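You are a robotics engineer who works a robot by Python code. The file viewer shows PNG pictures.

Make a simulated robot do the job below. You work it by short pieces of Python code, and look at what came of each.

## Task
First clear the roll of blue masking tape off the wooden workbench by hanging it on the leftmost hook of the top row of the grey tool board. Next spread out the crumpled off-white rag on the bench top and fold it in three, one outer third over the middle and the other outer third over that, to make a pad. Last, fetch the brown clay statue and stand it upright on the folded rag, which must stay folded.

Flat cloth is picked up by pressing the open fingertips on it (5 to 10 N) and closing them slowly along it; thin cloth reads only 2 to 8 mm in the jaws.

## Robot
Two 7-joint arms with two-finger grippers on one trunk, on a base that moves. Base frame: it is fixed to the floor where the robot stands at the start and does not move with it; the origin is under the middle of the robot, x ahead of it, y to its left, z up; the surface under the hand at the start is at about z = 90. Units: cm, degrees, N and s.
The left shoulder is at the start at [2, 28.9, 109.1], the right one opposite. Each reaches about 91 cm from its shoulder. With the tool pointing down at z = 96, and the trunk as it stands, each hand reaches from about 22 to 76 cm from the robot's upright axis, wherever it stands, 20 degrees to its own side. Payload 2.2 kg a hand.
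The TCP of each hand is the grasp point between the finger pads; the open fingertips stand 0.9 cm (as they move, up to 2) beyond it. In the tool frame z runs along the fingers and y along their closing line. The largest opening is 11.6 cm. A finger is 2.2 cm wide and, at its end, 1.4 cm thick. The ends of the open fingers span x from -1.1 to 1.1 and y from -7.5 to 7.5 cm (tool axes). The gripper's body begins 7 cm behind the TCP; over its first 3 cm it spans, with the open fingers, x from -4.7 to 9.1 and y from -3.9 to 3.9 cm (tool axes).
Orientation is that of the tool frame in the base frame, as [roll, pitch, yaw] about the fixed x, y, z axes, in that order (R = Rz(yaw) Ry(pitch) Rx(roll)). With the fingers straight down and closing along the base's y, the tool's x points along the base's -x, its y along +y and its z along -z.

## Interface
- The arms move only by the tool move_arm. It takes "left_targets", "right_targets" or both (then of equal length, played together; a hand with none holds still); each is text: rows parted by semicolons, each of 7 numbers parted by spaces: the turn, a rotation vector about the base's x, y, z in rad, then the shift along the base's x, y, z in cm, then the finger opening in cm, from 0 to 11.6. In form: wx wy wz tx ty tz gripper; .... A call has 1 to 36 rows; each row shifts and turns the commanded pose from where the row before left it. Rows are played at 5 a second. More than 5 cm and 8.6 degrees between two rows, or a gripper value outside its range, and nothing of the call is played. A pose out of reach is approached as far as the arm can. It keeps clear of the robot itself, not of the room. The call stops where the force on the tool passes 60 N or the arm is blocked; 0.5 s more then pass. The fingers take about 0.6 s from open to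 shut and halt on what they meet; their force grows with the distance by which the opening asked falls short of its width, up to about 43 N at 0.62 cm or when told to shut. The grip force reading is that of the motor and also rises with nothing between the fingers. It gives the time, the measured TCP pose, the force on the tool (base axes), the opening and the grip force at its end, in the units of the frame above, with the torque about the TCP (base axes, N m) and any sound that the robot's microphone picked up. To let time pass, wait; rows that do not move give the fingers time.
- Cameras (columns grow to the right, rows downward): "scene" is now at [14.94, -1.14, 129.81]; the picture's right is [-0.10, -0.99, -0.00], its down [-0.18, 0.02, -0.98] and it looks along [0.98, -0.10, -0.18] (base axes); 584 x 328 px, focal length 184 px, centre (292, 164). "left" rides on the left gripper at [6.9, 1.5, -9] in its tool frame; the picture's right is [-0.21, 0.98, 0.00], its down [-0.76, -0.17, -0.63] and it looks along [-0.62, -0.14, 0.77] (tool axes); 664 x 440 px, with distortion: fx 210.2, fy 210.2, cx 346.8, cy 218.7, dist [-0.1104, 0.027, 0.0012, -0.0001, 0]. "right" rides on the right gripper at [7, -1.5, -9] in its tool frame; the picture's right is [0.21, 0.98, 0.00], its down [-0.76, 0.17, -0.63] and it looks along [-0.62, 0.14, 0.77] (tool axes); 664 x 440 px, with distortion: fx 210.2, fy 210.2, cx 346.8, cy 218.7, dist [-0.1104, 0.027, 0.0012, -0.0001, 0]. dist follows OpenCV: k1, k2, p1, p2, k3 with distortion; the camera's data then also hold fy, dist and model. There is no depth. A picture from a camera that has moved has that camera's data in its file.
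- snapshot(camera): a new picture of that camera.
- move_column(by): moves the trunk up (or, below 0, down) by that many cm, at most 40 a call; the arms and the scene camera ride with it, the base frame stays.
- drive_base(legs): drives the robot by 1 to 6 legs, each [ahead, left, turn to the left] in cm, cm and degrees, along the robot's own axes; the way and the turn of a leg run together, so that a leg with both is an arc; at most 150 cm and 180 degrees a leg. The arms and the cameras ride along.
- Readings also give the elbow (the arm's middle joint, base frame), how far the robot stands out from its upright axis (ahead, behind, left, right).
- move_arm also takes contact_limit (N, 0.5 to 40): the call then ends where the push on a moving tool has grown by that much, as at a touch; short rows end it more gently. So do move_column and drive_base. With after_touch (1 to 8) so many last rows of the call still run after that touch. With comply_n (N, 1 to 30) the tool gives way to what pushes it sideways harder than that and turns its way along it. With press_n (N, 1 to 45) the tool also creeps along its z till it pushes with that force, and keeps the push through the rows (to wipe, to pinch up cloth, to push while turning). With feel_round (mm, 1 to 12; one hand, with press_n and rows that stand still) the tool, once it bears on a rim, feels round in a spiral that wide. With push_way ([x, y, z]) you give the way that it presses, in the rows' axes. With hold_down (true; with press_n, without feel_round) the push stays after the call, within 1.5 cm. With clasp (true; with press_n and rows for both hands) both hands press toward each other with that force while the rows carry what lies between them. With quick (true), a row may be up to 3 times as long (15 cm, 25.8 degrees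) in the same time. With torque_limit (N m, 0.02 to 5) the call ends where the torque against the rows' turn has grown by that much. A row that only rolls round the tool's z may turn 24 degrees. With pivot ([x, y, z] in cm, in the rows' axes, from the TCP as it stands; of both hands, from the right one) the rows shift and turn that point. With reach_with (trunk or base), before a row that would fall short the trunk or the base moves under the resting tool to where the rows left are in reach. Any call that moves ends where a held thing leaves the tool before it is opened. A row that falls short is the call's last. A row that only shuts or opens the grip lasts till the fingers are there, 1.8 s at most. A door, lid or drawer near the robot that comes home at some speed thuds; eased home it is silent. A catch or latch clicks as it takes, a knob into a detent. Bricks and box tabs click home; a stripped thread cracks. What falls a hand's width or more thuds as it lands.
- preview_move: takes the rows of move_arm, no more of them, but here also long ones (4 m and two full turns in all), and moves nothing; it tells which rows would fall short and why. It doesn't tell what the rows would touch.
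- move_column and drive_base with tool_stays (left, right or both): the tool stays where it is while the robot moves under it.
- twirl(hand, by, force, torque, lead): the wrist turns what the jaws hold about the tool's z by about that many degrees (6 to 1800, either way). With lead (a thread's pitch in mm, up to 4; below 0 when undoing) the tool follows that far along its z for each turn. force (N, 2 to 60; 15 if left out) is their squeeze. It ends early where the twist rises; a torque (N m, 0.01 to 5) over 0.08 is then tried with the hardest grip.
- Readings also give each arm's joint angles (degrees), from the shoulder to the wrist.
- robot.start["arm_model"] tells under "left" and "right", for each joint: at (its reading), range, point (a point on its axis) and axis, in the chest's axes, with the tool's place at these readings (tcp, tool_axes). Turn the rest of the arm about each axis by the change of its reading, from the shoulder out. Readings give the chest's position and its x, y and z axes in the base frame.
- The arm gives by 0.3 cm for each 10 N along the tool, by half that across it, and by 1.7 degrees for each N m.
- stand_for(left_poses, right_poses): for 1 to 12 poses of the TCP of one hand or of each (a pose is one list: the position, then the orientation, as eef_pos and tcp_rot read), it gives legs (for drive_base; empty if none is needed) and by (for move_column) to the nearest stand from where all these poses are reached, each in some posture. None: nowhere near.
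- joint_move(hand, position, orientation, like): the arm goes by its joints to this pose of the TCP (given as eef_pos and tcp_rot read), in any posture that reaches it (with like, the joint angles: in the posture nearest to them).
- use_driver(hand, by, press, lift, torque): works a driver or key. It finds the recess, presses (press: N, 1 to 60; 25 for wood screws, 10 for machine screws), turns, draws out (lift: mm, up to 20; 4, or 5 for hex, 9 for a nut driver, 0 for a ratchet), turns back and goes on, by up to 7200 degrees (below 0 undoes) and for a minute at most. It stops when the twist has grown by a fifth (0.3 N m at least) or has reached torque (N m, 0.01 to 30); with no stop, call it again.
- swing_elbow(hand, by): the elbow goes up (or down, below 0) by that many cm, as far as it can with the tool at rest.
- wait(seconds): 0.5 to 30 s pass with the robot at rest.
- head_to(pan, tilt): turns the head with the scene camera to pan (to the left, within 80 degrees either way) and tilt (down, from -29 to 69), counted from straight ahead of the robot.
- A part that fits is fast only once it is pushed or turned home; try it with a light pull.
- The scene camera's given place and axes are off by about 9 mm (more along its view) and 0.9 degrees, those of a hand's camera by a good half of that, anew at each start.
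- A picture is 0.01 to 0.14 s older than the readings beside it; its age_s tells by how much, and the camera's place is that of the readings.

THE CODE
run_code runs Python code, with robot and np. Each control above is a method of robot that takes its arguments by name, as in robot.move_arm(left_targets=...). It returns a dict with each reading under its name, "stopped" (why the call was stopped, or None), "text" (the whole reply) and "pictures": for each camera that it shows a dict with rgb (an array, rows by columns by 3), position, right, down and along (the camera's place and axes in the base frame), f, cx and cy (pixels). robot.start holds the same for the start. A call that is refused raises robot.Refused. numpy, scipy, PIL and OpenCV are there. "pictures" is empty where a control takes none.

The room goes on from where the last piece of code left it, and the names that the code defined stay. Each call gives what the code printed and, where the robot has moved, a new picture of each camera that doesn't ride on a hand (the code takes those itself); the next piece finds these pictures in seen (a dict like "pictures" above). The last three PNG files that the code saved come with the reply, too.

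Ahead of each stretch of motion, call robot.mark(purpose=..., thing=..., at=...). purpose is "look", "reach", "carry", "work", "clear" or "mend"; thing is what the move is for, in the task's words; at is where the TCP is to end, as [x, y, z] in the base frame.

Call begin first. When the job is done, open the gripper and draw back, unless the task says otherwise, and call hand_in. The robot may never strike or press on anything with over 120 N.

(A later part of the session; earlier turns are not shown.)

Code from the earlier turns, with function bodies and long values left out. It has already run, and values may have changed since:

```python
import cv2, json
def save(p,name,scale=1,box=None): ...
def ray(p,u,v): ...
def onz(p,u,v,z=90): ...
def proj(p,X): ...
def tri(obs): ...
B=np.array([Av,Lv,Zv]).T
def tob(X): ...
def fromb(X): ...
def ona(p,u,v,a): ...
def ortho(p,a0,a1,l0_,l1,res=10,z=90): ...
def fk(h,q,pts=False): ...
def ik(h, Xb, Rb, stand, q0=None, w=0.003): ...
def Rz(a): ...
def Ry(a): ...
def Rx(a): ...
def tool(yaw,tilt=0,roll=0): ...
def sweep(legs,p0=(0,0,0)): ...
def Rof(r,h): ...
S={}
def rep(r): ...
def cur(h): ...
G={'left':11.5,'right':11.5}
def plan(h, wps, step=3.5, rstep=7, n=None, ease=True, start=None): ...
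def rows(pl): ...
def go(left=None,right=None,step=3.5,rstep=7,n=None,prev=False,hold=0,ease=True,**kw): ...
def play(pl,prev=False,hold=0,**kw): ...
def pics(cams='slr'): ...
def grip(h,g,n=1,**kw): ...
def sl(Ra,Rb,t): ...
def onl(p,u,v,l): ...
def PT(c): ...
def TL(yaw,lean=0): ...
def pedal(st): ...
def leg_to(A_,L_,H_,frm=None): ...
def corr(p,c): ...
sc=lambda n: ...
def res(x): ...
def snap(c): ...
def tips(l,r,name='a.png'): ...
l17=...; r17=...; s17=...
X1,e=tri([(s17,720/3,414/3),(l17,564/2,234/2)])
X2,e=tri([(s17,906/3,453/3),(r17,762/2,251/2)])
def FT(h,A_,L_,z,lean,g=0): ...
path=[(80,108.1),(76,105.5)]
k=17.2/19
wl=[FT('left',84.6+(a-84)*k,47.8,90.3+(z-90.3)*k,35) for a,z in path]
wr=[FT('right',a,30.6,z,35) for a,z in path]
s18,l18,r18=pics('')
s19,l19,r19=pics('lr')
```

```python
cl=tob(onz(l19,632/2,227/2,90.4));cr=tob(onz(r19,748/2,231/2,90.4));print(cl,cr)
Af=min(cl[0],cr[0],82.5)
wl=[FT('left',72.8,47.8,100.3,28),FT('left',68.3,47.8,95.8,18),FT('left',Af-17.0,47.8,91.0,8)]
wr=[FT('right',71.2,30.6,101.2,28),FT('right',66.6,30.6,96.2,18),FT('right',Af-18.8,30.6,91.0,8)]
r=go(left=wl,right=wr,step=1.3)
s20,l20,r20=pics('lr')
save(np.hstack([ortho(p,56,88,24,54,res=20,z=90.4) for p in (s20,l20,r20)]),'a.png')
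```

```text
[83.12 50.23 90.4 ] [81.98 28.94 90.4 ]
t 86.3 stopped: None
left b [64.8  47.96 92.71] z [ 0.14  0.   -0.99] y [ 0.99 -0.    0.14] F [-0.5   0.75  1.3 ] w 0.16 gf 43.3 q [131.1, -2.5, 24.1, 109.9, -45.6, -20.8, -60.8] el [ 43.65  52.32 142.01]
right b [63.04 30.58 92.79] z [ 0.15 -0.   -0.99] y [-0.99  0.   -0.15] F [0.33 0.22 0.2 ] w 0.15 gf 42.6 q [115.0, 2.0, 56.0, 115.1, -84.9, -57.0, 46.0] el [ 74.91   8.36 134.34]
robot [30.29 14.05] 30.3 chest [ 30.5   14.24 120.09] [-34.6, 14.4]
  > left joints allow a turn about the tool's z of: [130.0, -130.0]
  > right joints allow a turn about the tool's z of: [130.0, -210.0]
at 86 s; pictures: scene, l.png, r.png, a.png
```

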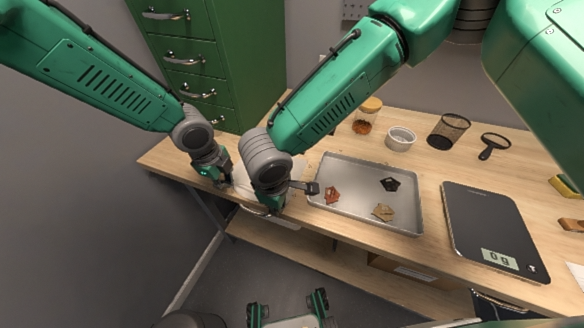

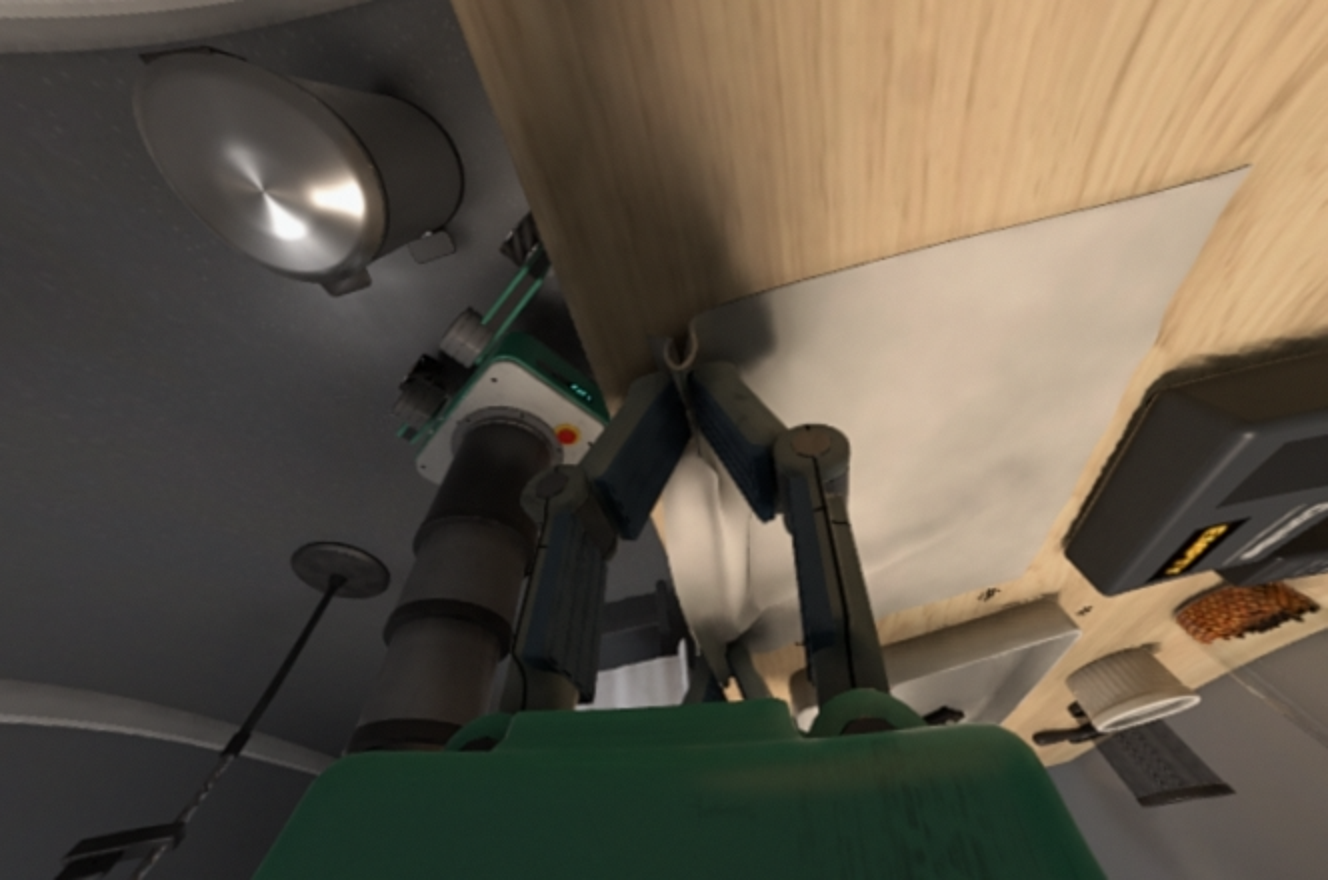

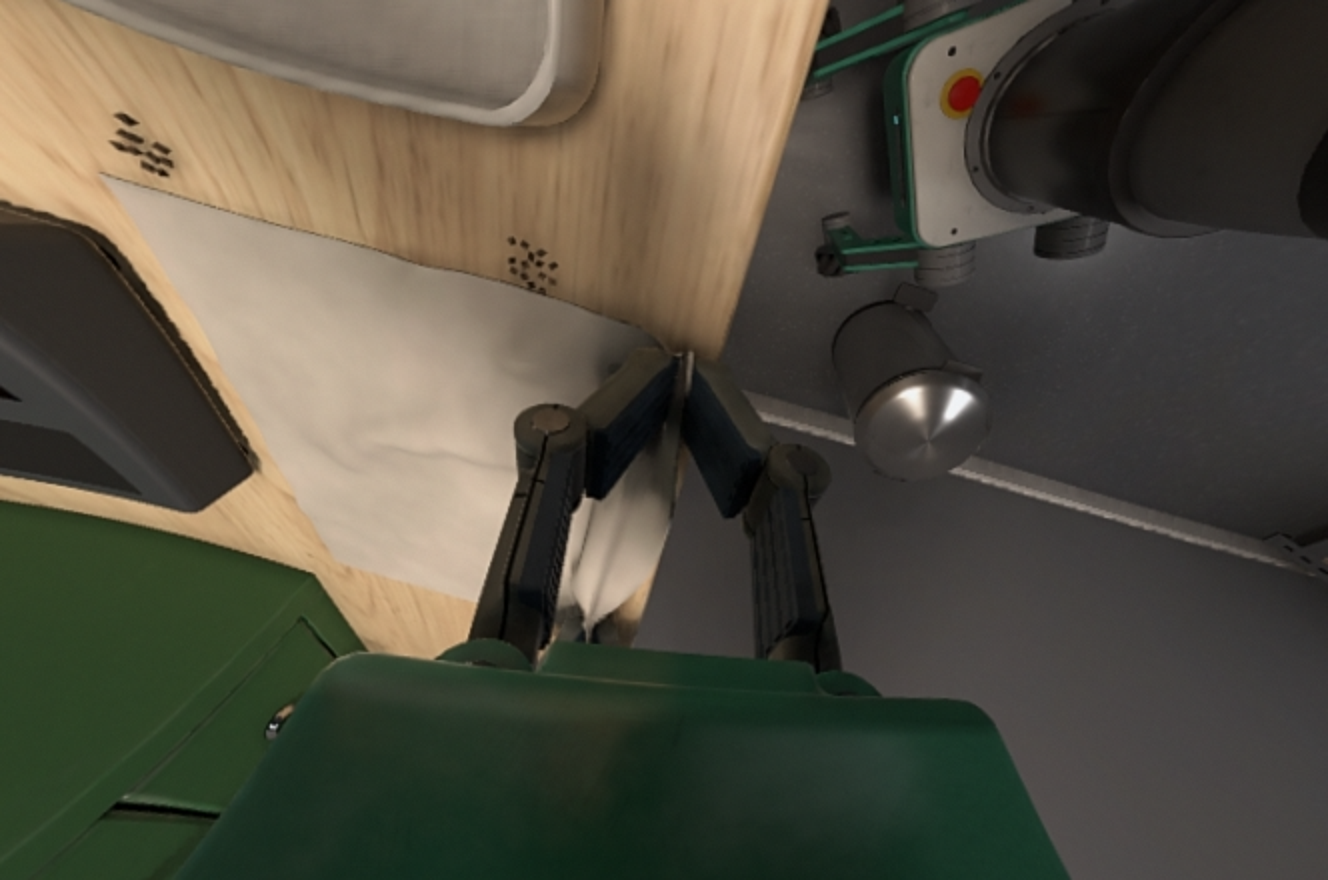

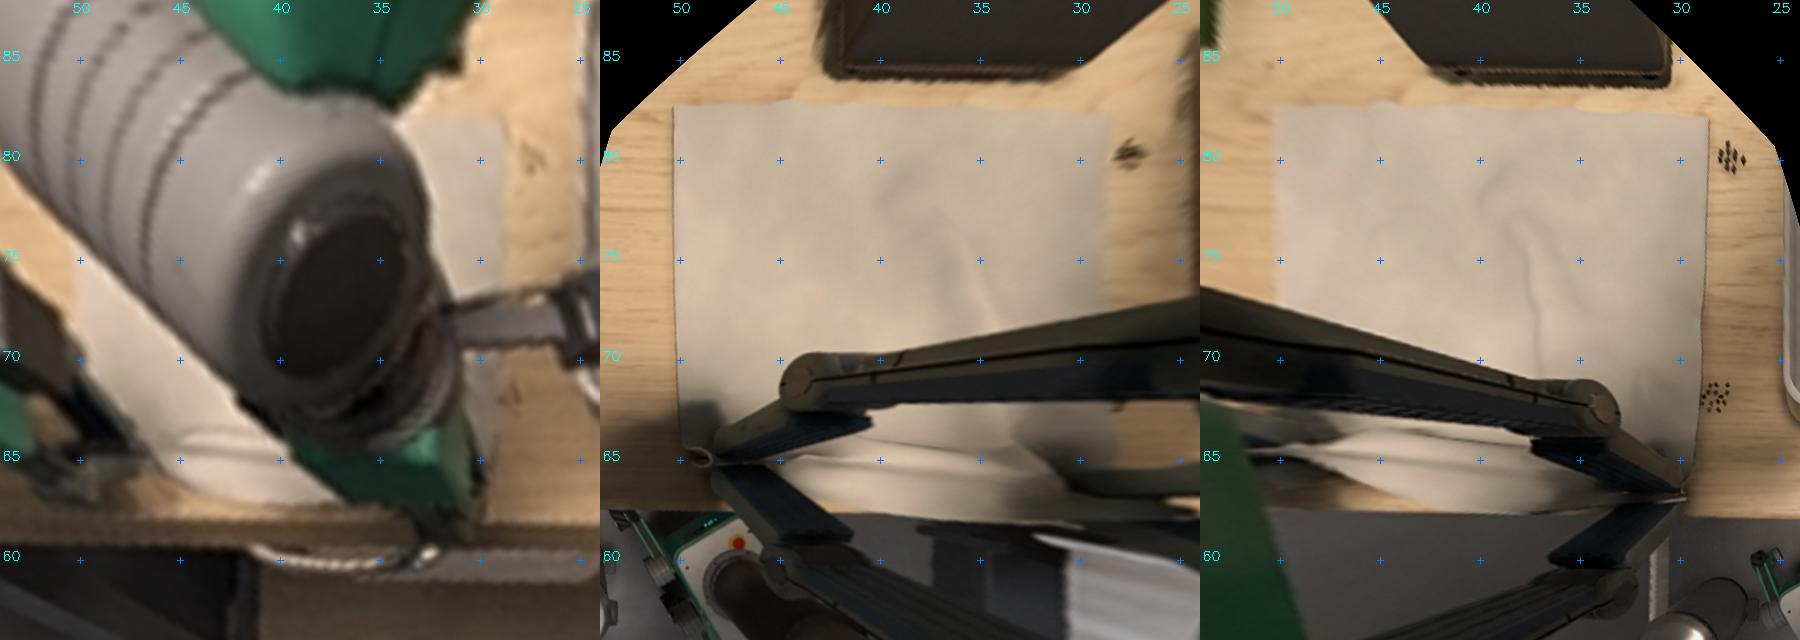

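```python
robot.mark(purpose='clear',thing='off-white rag',at=list(fromb([62.5,32.3,95])))
r=go(left=[FT('left',63.8,47.9,91.1,8,4.5)],right=[FT('right',62.5,30.6,91.1,8,4.5)],n=3,hold=1)
r=go(left=[FT('left',63.3,47.5,92.8,6,4.5),FT('left',62.8,46.8,93.3,5,3.2)],right=[FT('right',62.4,31.2,92.8,6,4.5),FT('right',62.3,32.3,93.3,5,3.2)],n=4)
s21,l21,r21=pics('lr')
save(np.hstack([ortho(p,56,88,24,54,res=28,z=90.4) for p in (l21,r21)]),'a.png')
```

```text
t 87.6 stopped: None
left b [63.52 47.7  92.86] z [ 0.13 -0.   -0.99] y [0.99 0.   0.13] F [0.03 0.5  1.  ] w 4.35 gf 0.0 q [132.1, -2.2, 23.9, 112.1, -45.6, -20.0, -60.5] el [ 43.31  52.23 142.62]
right b [62.24 30.59 92.65] z [ 0.14  0.   -0.99] y [-0.99  0.01 -0.14] F [ 0.17  0.47 -0.9 ] w 4.42 gf 0.1 q [115.1, 1.4, 56.3, 115.9, -85.2, -56.5, 47.4] el [ 74.52   8.73 134.21]
robot [30.29 14.05] 30.3 chest [ 30.5   14.25 120.09] [-34.6, 14.4]
  > left joints allow a turn about the tool's z of: [130.0, -130.0]
  > right joints allow a turn about the tool's z of: [130.0, -210.0]
t 89.0 stopped: None
left b [62.74 46.91 95.02] z [ 0.1  0.  -1. ] y [1.  0.  0.1] F [-0.14  0.03 -0.2 ] w 3.07 gf 0.0 q [134.4, -0.3, 27.0, 113.2, -45.5, -25.5, -59.9] el [ 42.15  52.87 143.63]
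right b [62.09 32.41 95.09] z [ 0.09 -0.   -1.  ] y [-1.   -0.01 -0.09] F [ 0.8  -0.67  0.7 ] w 3.08 gf 0.0 q [115.4, 2.4, 59.6, 112.1, -78.4, -58.6, 40.2] el [ 74.69   8.23 134.47]
robot [30.29 14.05] 30.3 chest [ 30.42  14.37 120.21] [-34.6, 14.4]
  > left joints allow a turn about the tool's z of: [130.0, -120.0]
  > right joints allow a turn about the tool's z of: [150.0, -210.0]
at 89 s; pictures: scene, l.png, r.png, a.png
```

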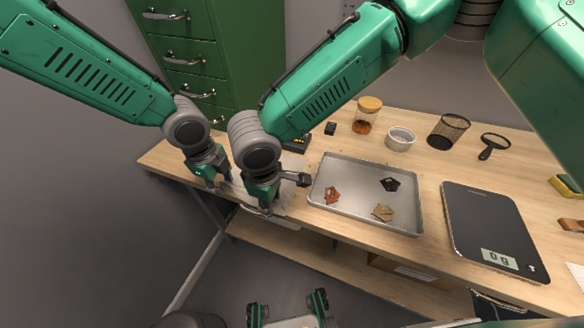

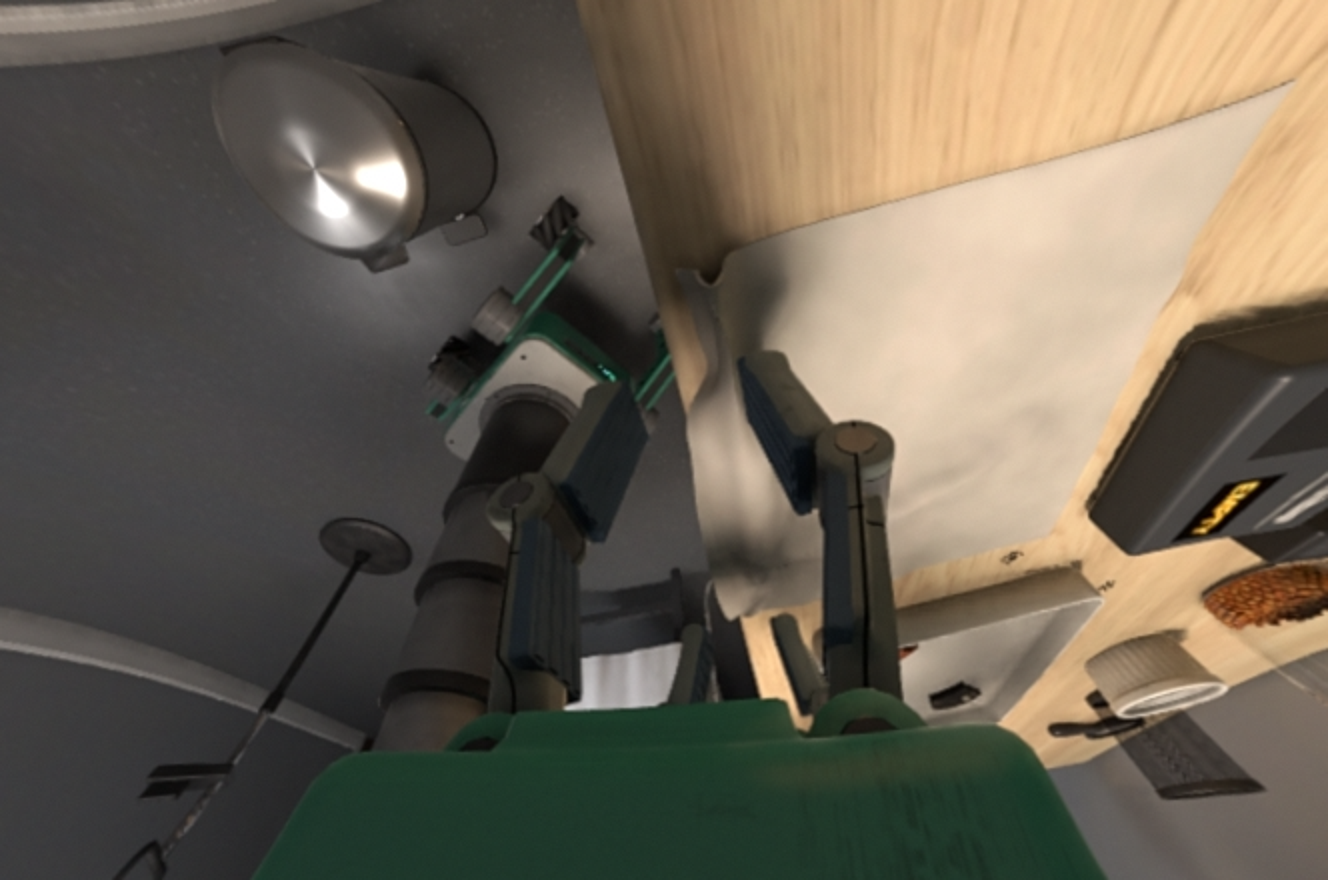

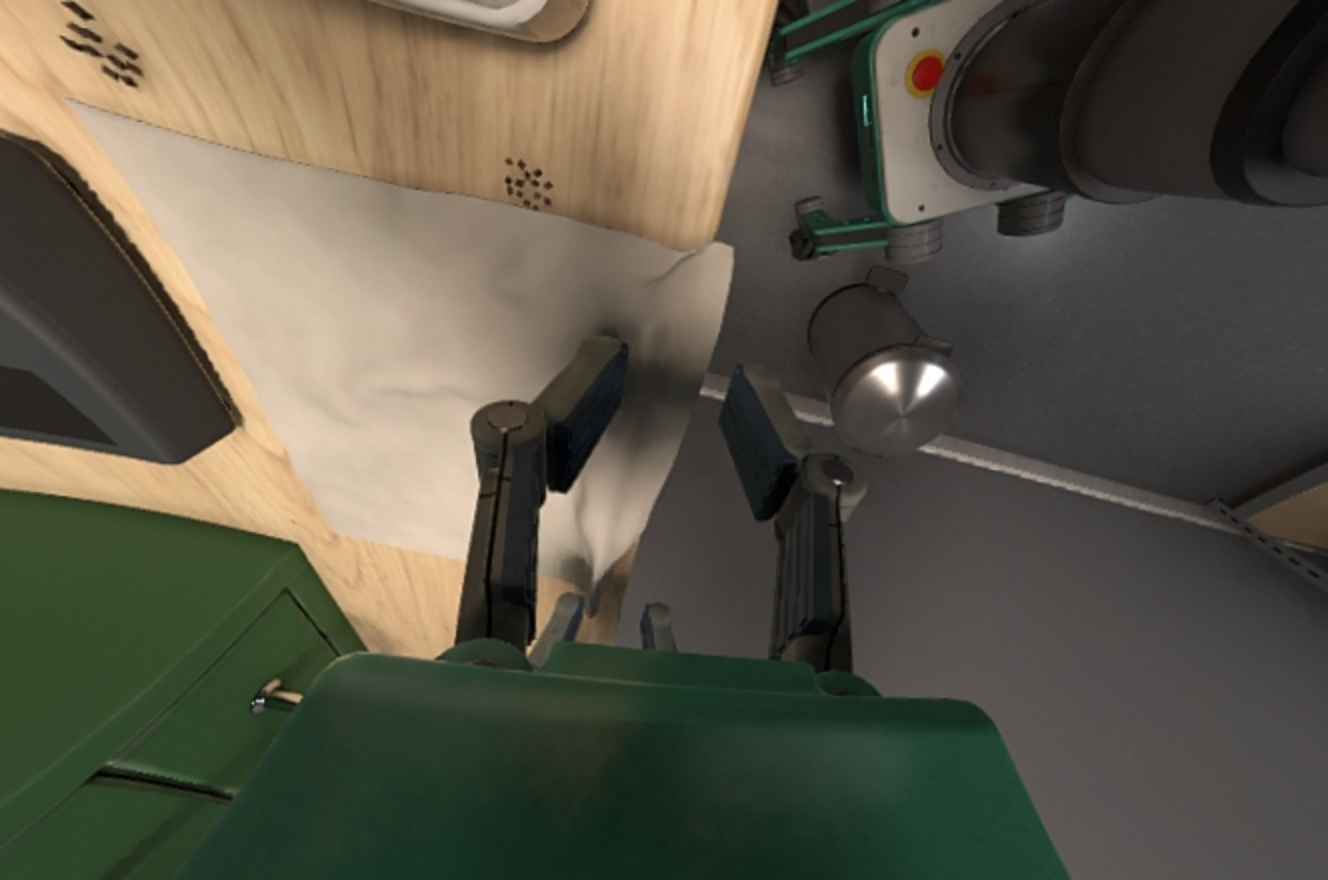

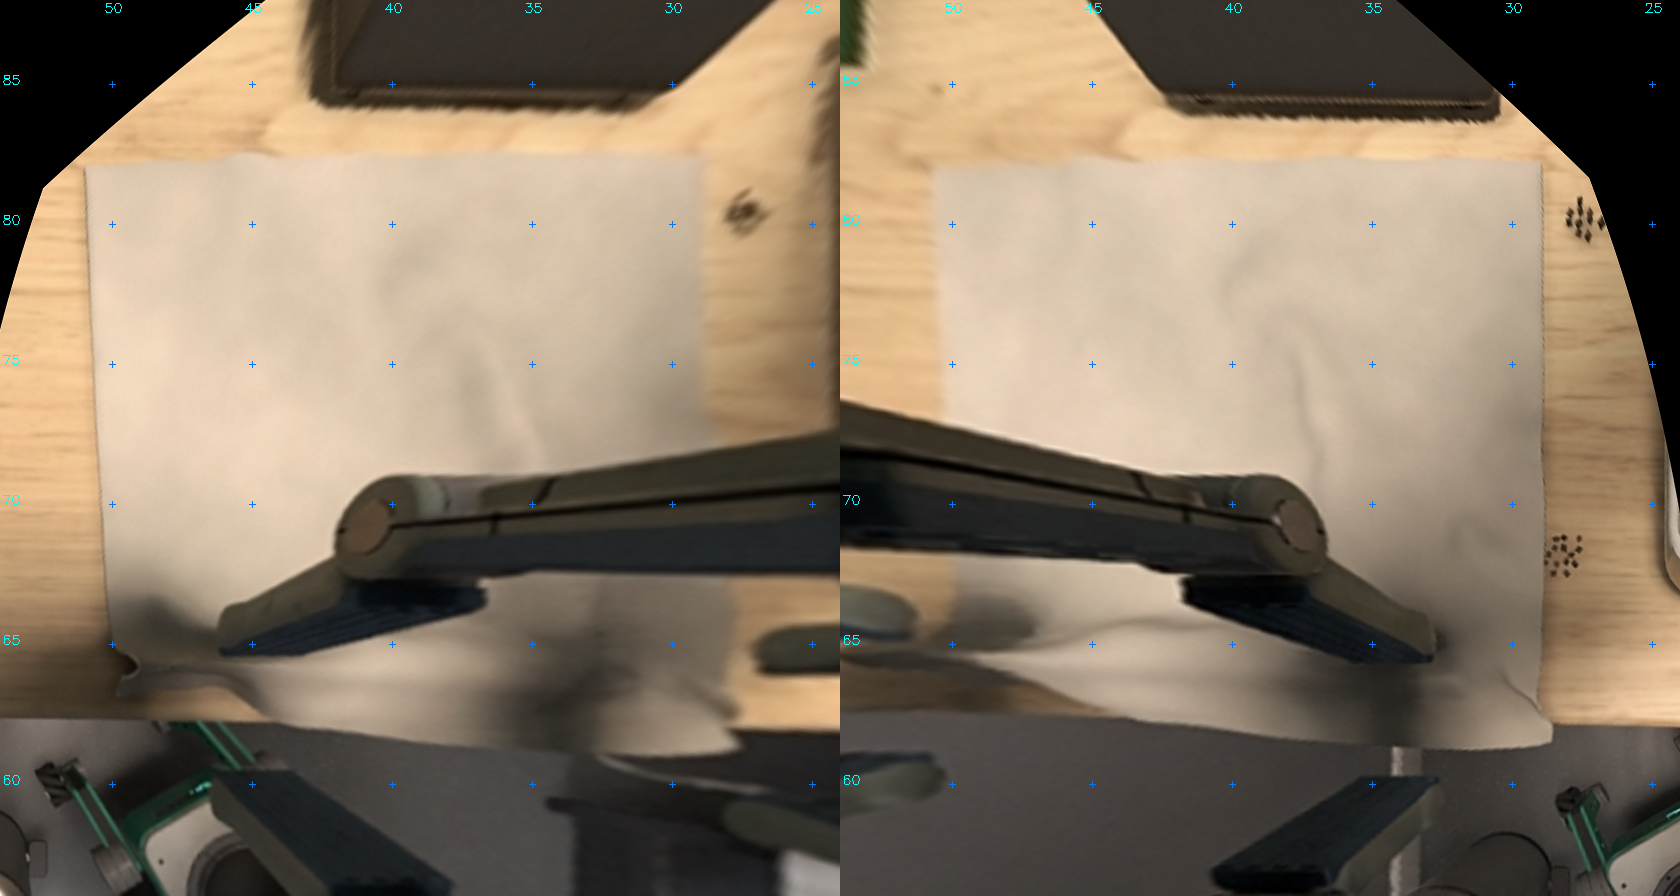

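```python
def side(p,l,a0,a1,z0,z1,res=80):
    aa=np.arange(a0,a1,1/res);zz=np.arange(z1,z0,-1/res)
    AA,ZZ=np.meshgrid(aa,zz);X=np.stack([AA,np.full_like(AA,l),ZZ],-1)@B.T
    uv=proj(p,X.reshape(-1,3)).reshape(2,*AA.shape).astype(np.float32)
    im=np.ascontiguousarray((255*(cv2.remap(p['rgb'],uv[0]-.5,uv[1]-.5,cv2.INTER_CUBIC)/255)**.7).astype(np.uint8))
    for a in range(int(a0),int(a1)+1):
        cv2.putText(im,str(a),(int((a-a0)*res)-8,12),0,0.45,(0,255,255),1)
        for z in range(int(z0),int(z1)+1): cv2.drawMarker(im,(int((a-a0)*res),int((z1-z)*res)),(0,120,255),cv2.MARKER_CROSS,6,1)
    for z in range(int(z0),int(z1)+1): cv2.putText(im,str(z),(2,int((z1-z)*res)),0,0.45,(0,255,255),1)
    return im
save(np.hstack([side(l21,49.9,60,69,88,96),side(r21,29.1,59,68,88,96)]),'a.png')
save((255*(l21['rgb'][110:260,300:420]/255)**.7).astype(np.uint8),'b.png',7)
```

```text
at 89 s; pictures: a.png, b.png
```

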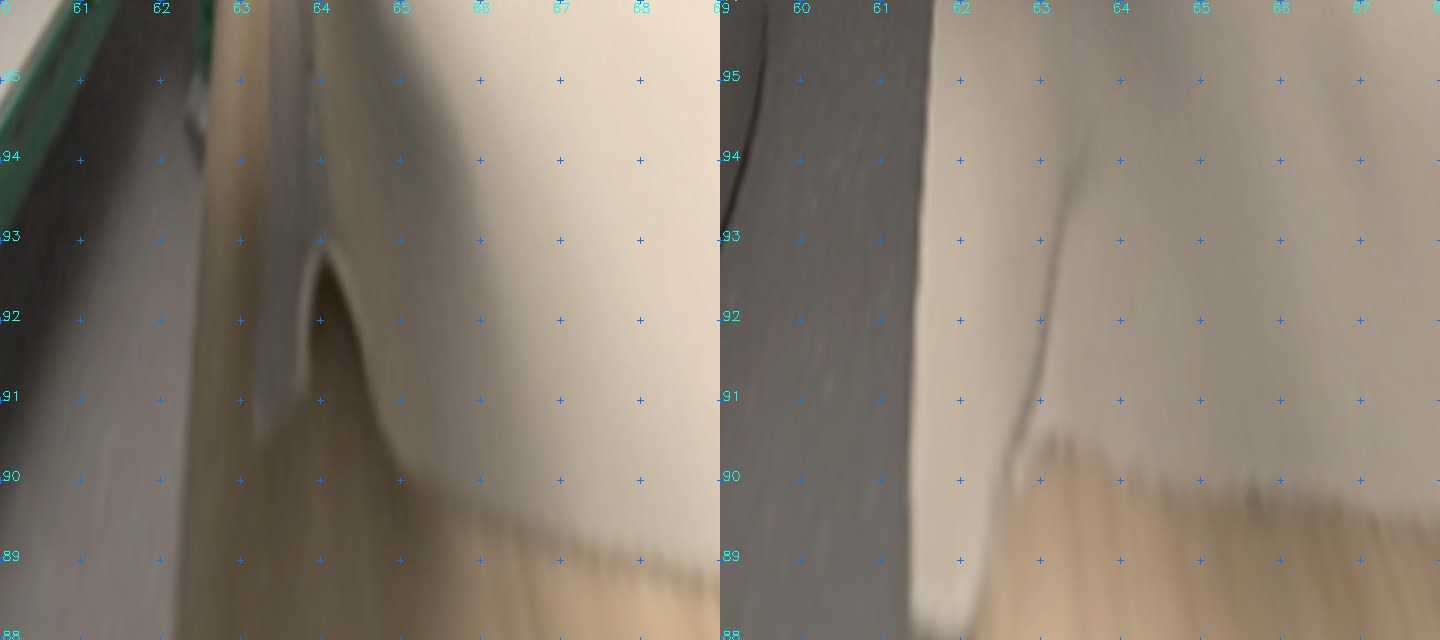

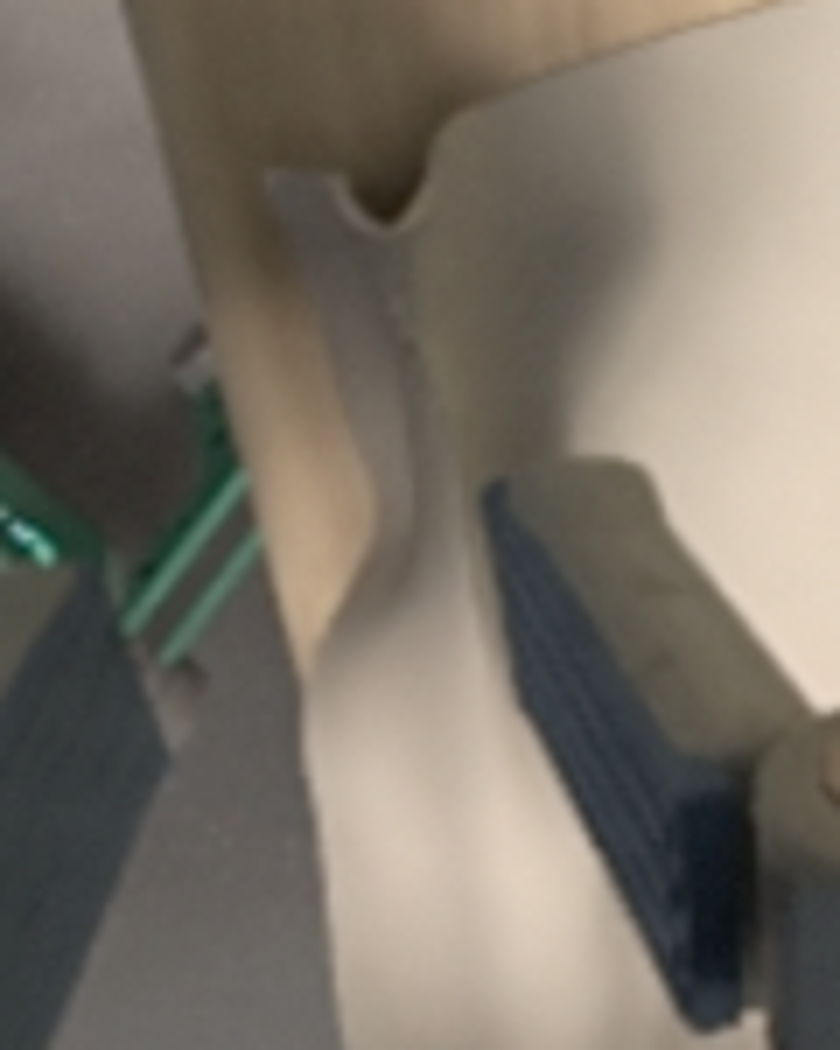

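```python
robot.mark(purpose='work',thing='off-white rag',at=list(fromb([64.35,48.3,92.2])))
r=go(left=[FT('left',64.35,48.3,92.9,0,1.25),FT('left',64.4,48.3,92.5,0,1.25)],n=3,hold=1)
l22=snap('left');save((255*(l22['rgb'][110:280,280:440]/255)**.7).astype(np.uint8),'b.png',6)
```

```text
t 90.0 stopped: None
left b [64.36 48.08 94.29] z [-0.01 -0.   -1.  ] y [ 1.    0.   -0.01] F [-0.39  0.22 -1.  ] w 1.1 gf 0.1 q [128.7, 2.1, 29.5, 104.5, -42.4, -36.8, -65.9] el [ 43.27  54.9  141.11]
right b [62.11 32.42 95.09] z [ 0.09 -0.   -1.  ] y [-1.   -0.01 -0.09] F [-0.64 -0.66 -0.2 ] w 3.08 gf 0.1 q [115.4, 2.4, 59.6, 112.2, -78.5, -58.6, 40.3] el [ 74.69   8.23 134.47]
robot [30.29 14.05] 30.3 chest [ 30.45  14.42 120.21] [-34.6, 14.4]
  > left joints allow a turn about the tool's z of: [120.0, -120.0]
at 90 s; pictures: scene, b.png
```

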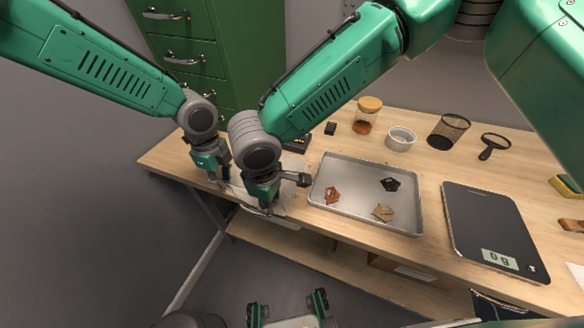

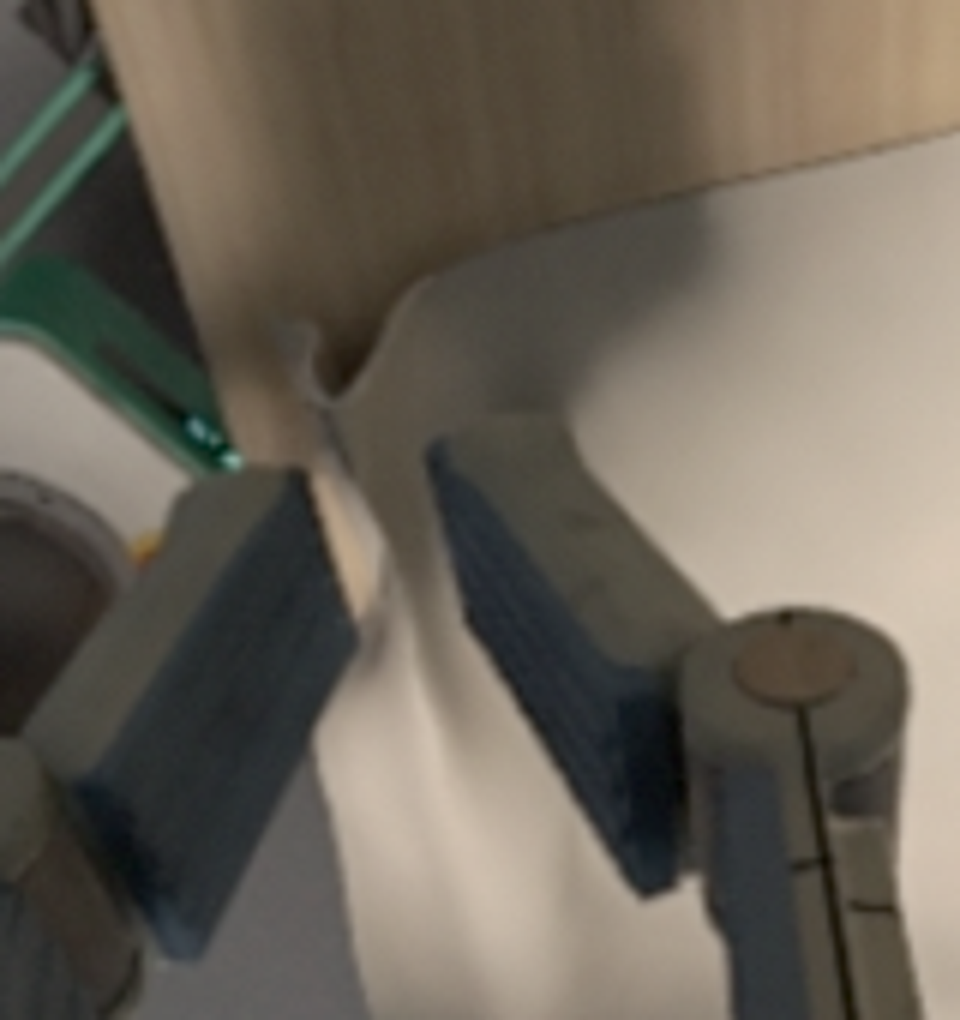

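```python
r=go(left=[FT('left',64.35,48.9,91.7,0,1.25),FT('left',64.6,49.0,90.75,0,1.25)],n=3)
r=robot.move_arm(left_targets='0 0 0 0 0 0 1.25; 0 0 0 0 0 0 1.25; 0 0 0 0 0 0 1.25; 0 0 0 0 0 0 1.25; '+'; '.join('0 0 0 %.3f %.3f 0 %.2f'%(*fromb([0.08,0,0])[:2],g) for g in (1.85,2.45,3.05,3.6))+'; 0 0 0 0 0 0 3.6; 0 0 0 0 0 0 3.6',press_n=6);G['left']=3.6;rep(r)
s23,l23,r23=pics('');save((255*(l23['rgb'][110:280,280:440]/255)**.7).astype(np.uint8),'b.png',6)
save(np.hstack([ortho(p,56,88,24,54,res=28,z=90.4) for p in (l23,r23)]),'a.png')
```

```text
t 91.0 stopped: None
left b [64.63 49.16 92.4 ] z [-0. -0. -1.] y [ 1.  0. -0.] F [ 0.47 -0.53  0.6 ] w 1.1 gf 0.0 q [126.6, 1.9, 27.9, 103.4, -43.6, -34.8, -66.2] el [ 44.12  55.32 139.87]
right b [62.12 32.41 95.08] z [ 0.09 -0.   -1.  ] y [-1.   -0.01 -0.09] F [-0.25 -0.17  1.  ] w 3.08 gf 0.0 q [115.4, 2.4, 59.6, 112.2, -78.5, -58.6, 40.3] el [ 74.69   8.23 134.47]
robot [30.29 14.05] 30.3 chest [ 30.37  14.44 120.18] [-34.6, 14.4]
  > left joints allow a turn about the tool's z of: [120.0, -130.0]
t 94.0 stopped: None
left b [64.95 49.08 92.16] z [ 0. -0. -1.] y [ 1.   -0.01  0.  ] F [-0.   -1.08  6.4 ] w 3.44 gf 0.0 q [125.9, 1.6, 27.9, 102.7, -43.8, -34.7, -66.7] el [ 44.36  55.41 139.32]
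right b [62.08 32.37 95.11] z [ 0.09 -0.   -1.  ] y [-1.   -0.01 -0.09] F [ 0.66 -0.64  0.3 ] w 3.08 gf 0.0 q [115.4, 2.4, 59.6, 112.1, -78.4, -58.6, 40.2] el [ 74.69   8.23 134.47]
robot [30.29 14.05] 30.3 chest [ 30.36  14.31 120.24] [-34.6, 14.4]
  > left_mean force: [-0.37, 0.26, 6.6]
  > right_mean force: [0.05, 0.99, 0.11]
  > left joints allow a turn about the tool's z of: [120.0, -130.0]
at 94 s; pictures: scene, b.png, a.png
```

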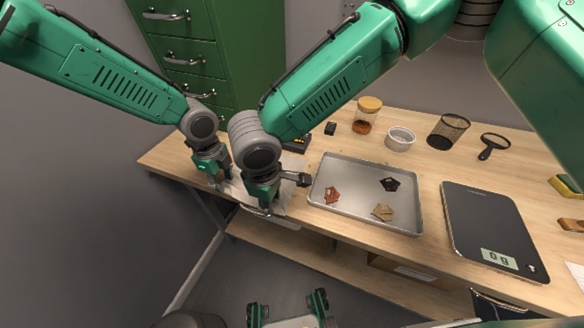

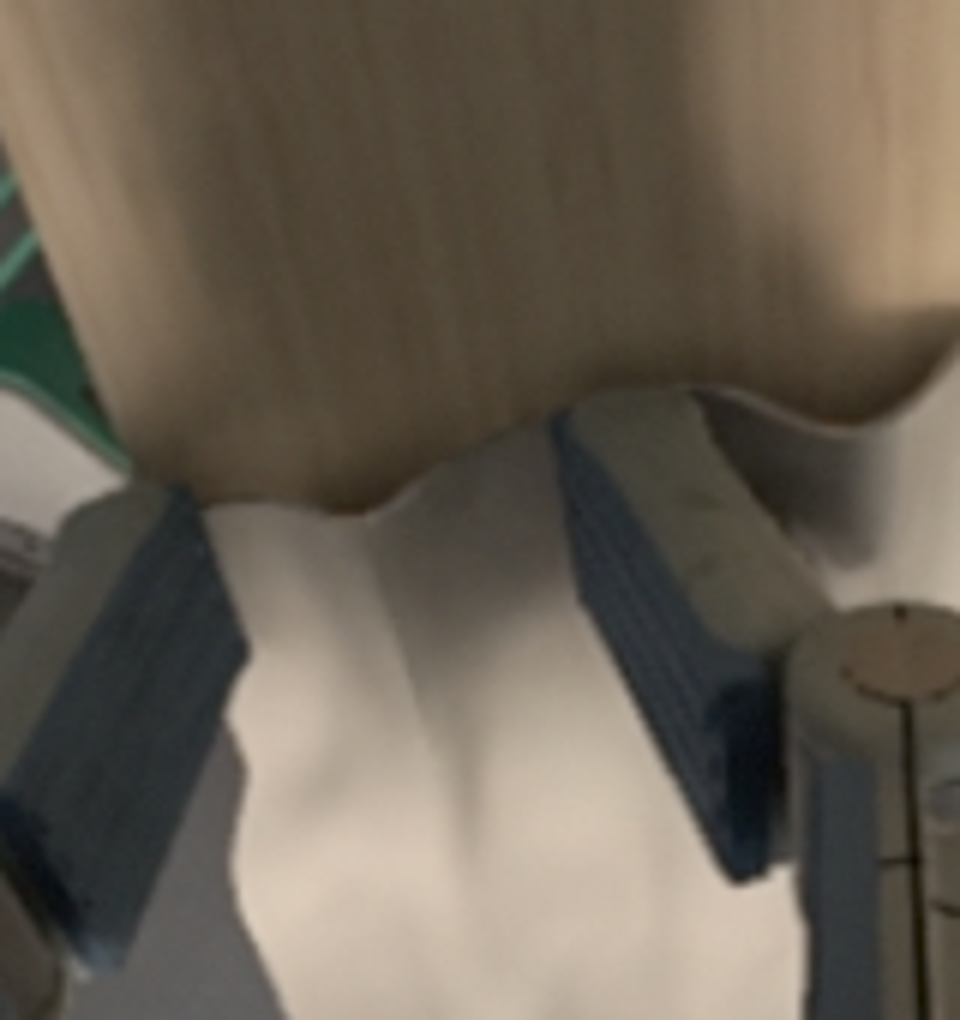

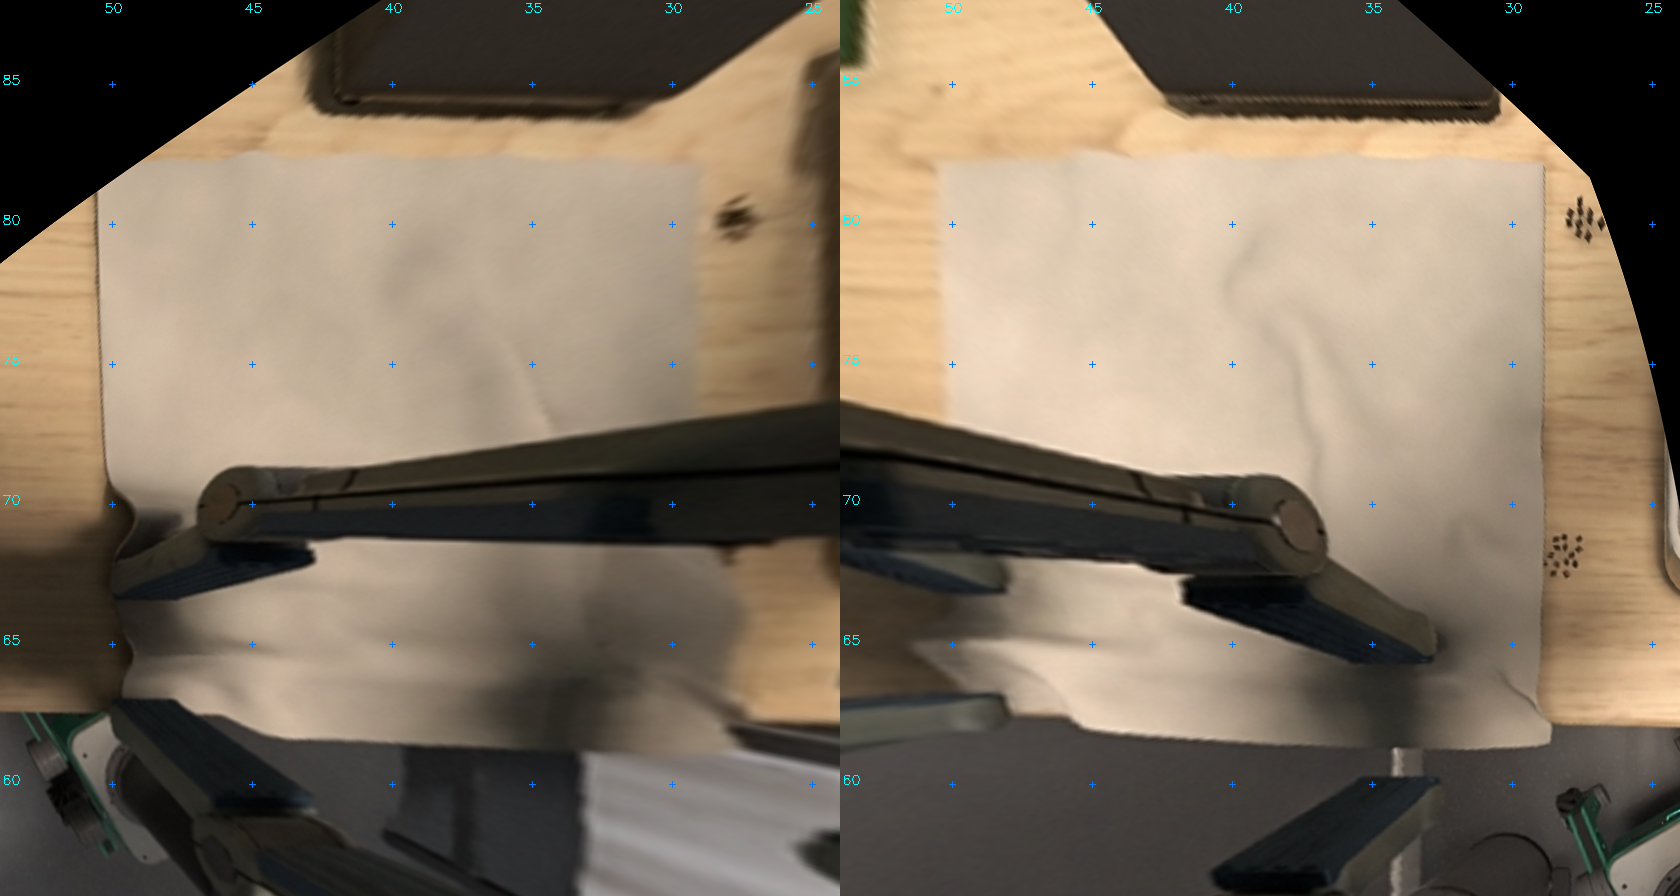

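```python
P,R=cur('left')
r=go(left=[(P+[-1.2,0,0],R,3.6)],n=3,press_n=5)
robot.mark(purpose='reach',thing='near edge of the rag',at=list(fromb([62.4,47,92.2])))
r=go(left=[FT('left',63.6,48.9,92.0,2,3.6),FT('left',62.4,47.0,92.6,6,3.2)],n=3,hold=2)
s24,l24,r24=pics('lr')
save(np.hstack([ortho(p,56,88,24,54,res=28,z=90.4) for p in (l24,r24)]),'a.png')
```

```text
t 95.5 stopped: None
left b [63.82 49.12 92.19] z [ 0.01 -0.   -1.  ] y [ 1.   -0.01  0.01] F [1.53 0.77 5.4 ] w 3.47 gf 0.7 q [127.2, 1.7, 27.0, 105.4, -44.5, -32.6, -65.6] el [ 43.72  55.35 140.  ]
right b [62.09 32.37 95.11] z [ 0.09 -0.   -1.  ] y [-1.   -0.01 -0.09] F [-0.03 -0.86  0.9 ] w 3.08 gf 0.0 q [115.4, 2.4, 59.6, 112.1, -78.4, -58.6, 40.2] el [ 74.69   8.23 134.47]
robot [30.29 14.05] 30.3 chest [ 30.39  14.32 120.24] [-34.6, 14.4]
  > left joints allow a turn about the tool's z of: [120.0, -130.0]
t 96.7 stopped: None
left b [61.98 47.15 94.17] z [ 0.1  0.  -1. ] y [1.  0.  0.1] F [ 0.44  0.78 -0.1 ] w 3.04 gf 0.1 q [134.1, -1.1, 25.5, 114.4, -46.1, -23.0, -59.2] el [ 42.66  52.45 143.58]
right b [62.13 32.41 95.08] z [ 0.09 -0.   -1.  ] y [-1.   -0.01 -0.09] F [ 0.06 -0.08 -1.  ] w 3.08 gf 0.0 q [115.4, 2.4, 59.6, 112.1, -78.4, -58.6, 40.2] el [ 74.69   8.23 134.47]
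robot [30.29 14.04] 30.3 chest [ 30.46  14.42 120.11] [-34.6, 14.4]
  > left_mean force: [-0.19, -0.14, -0.11]
  > right_mean force: [-0.39, 0.01, -0.55]
  > left joints allow a turn about the tool's z of: [130.0, -120.0]
at 97 s; pictures: scene, l.png, r.png, a.png
```

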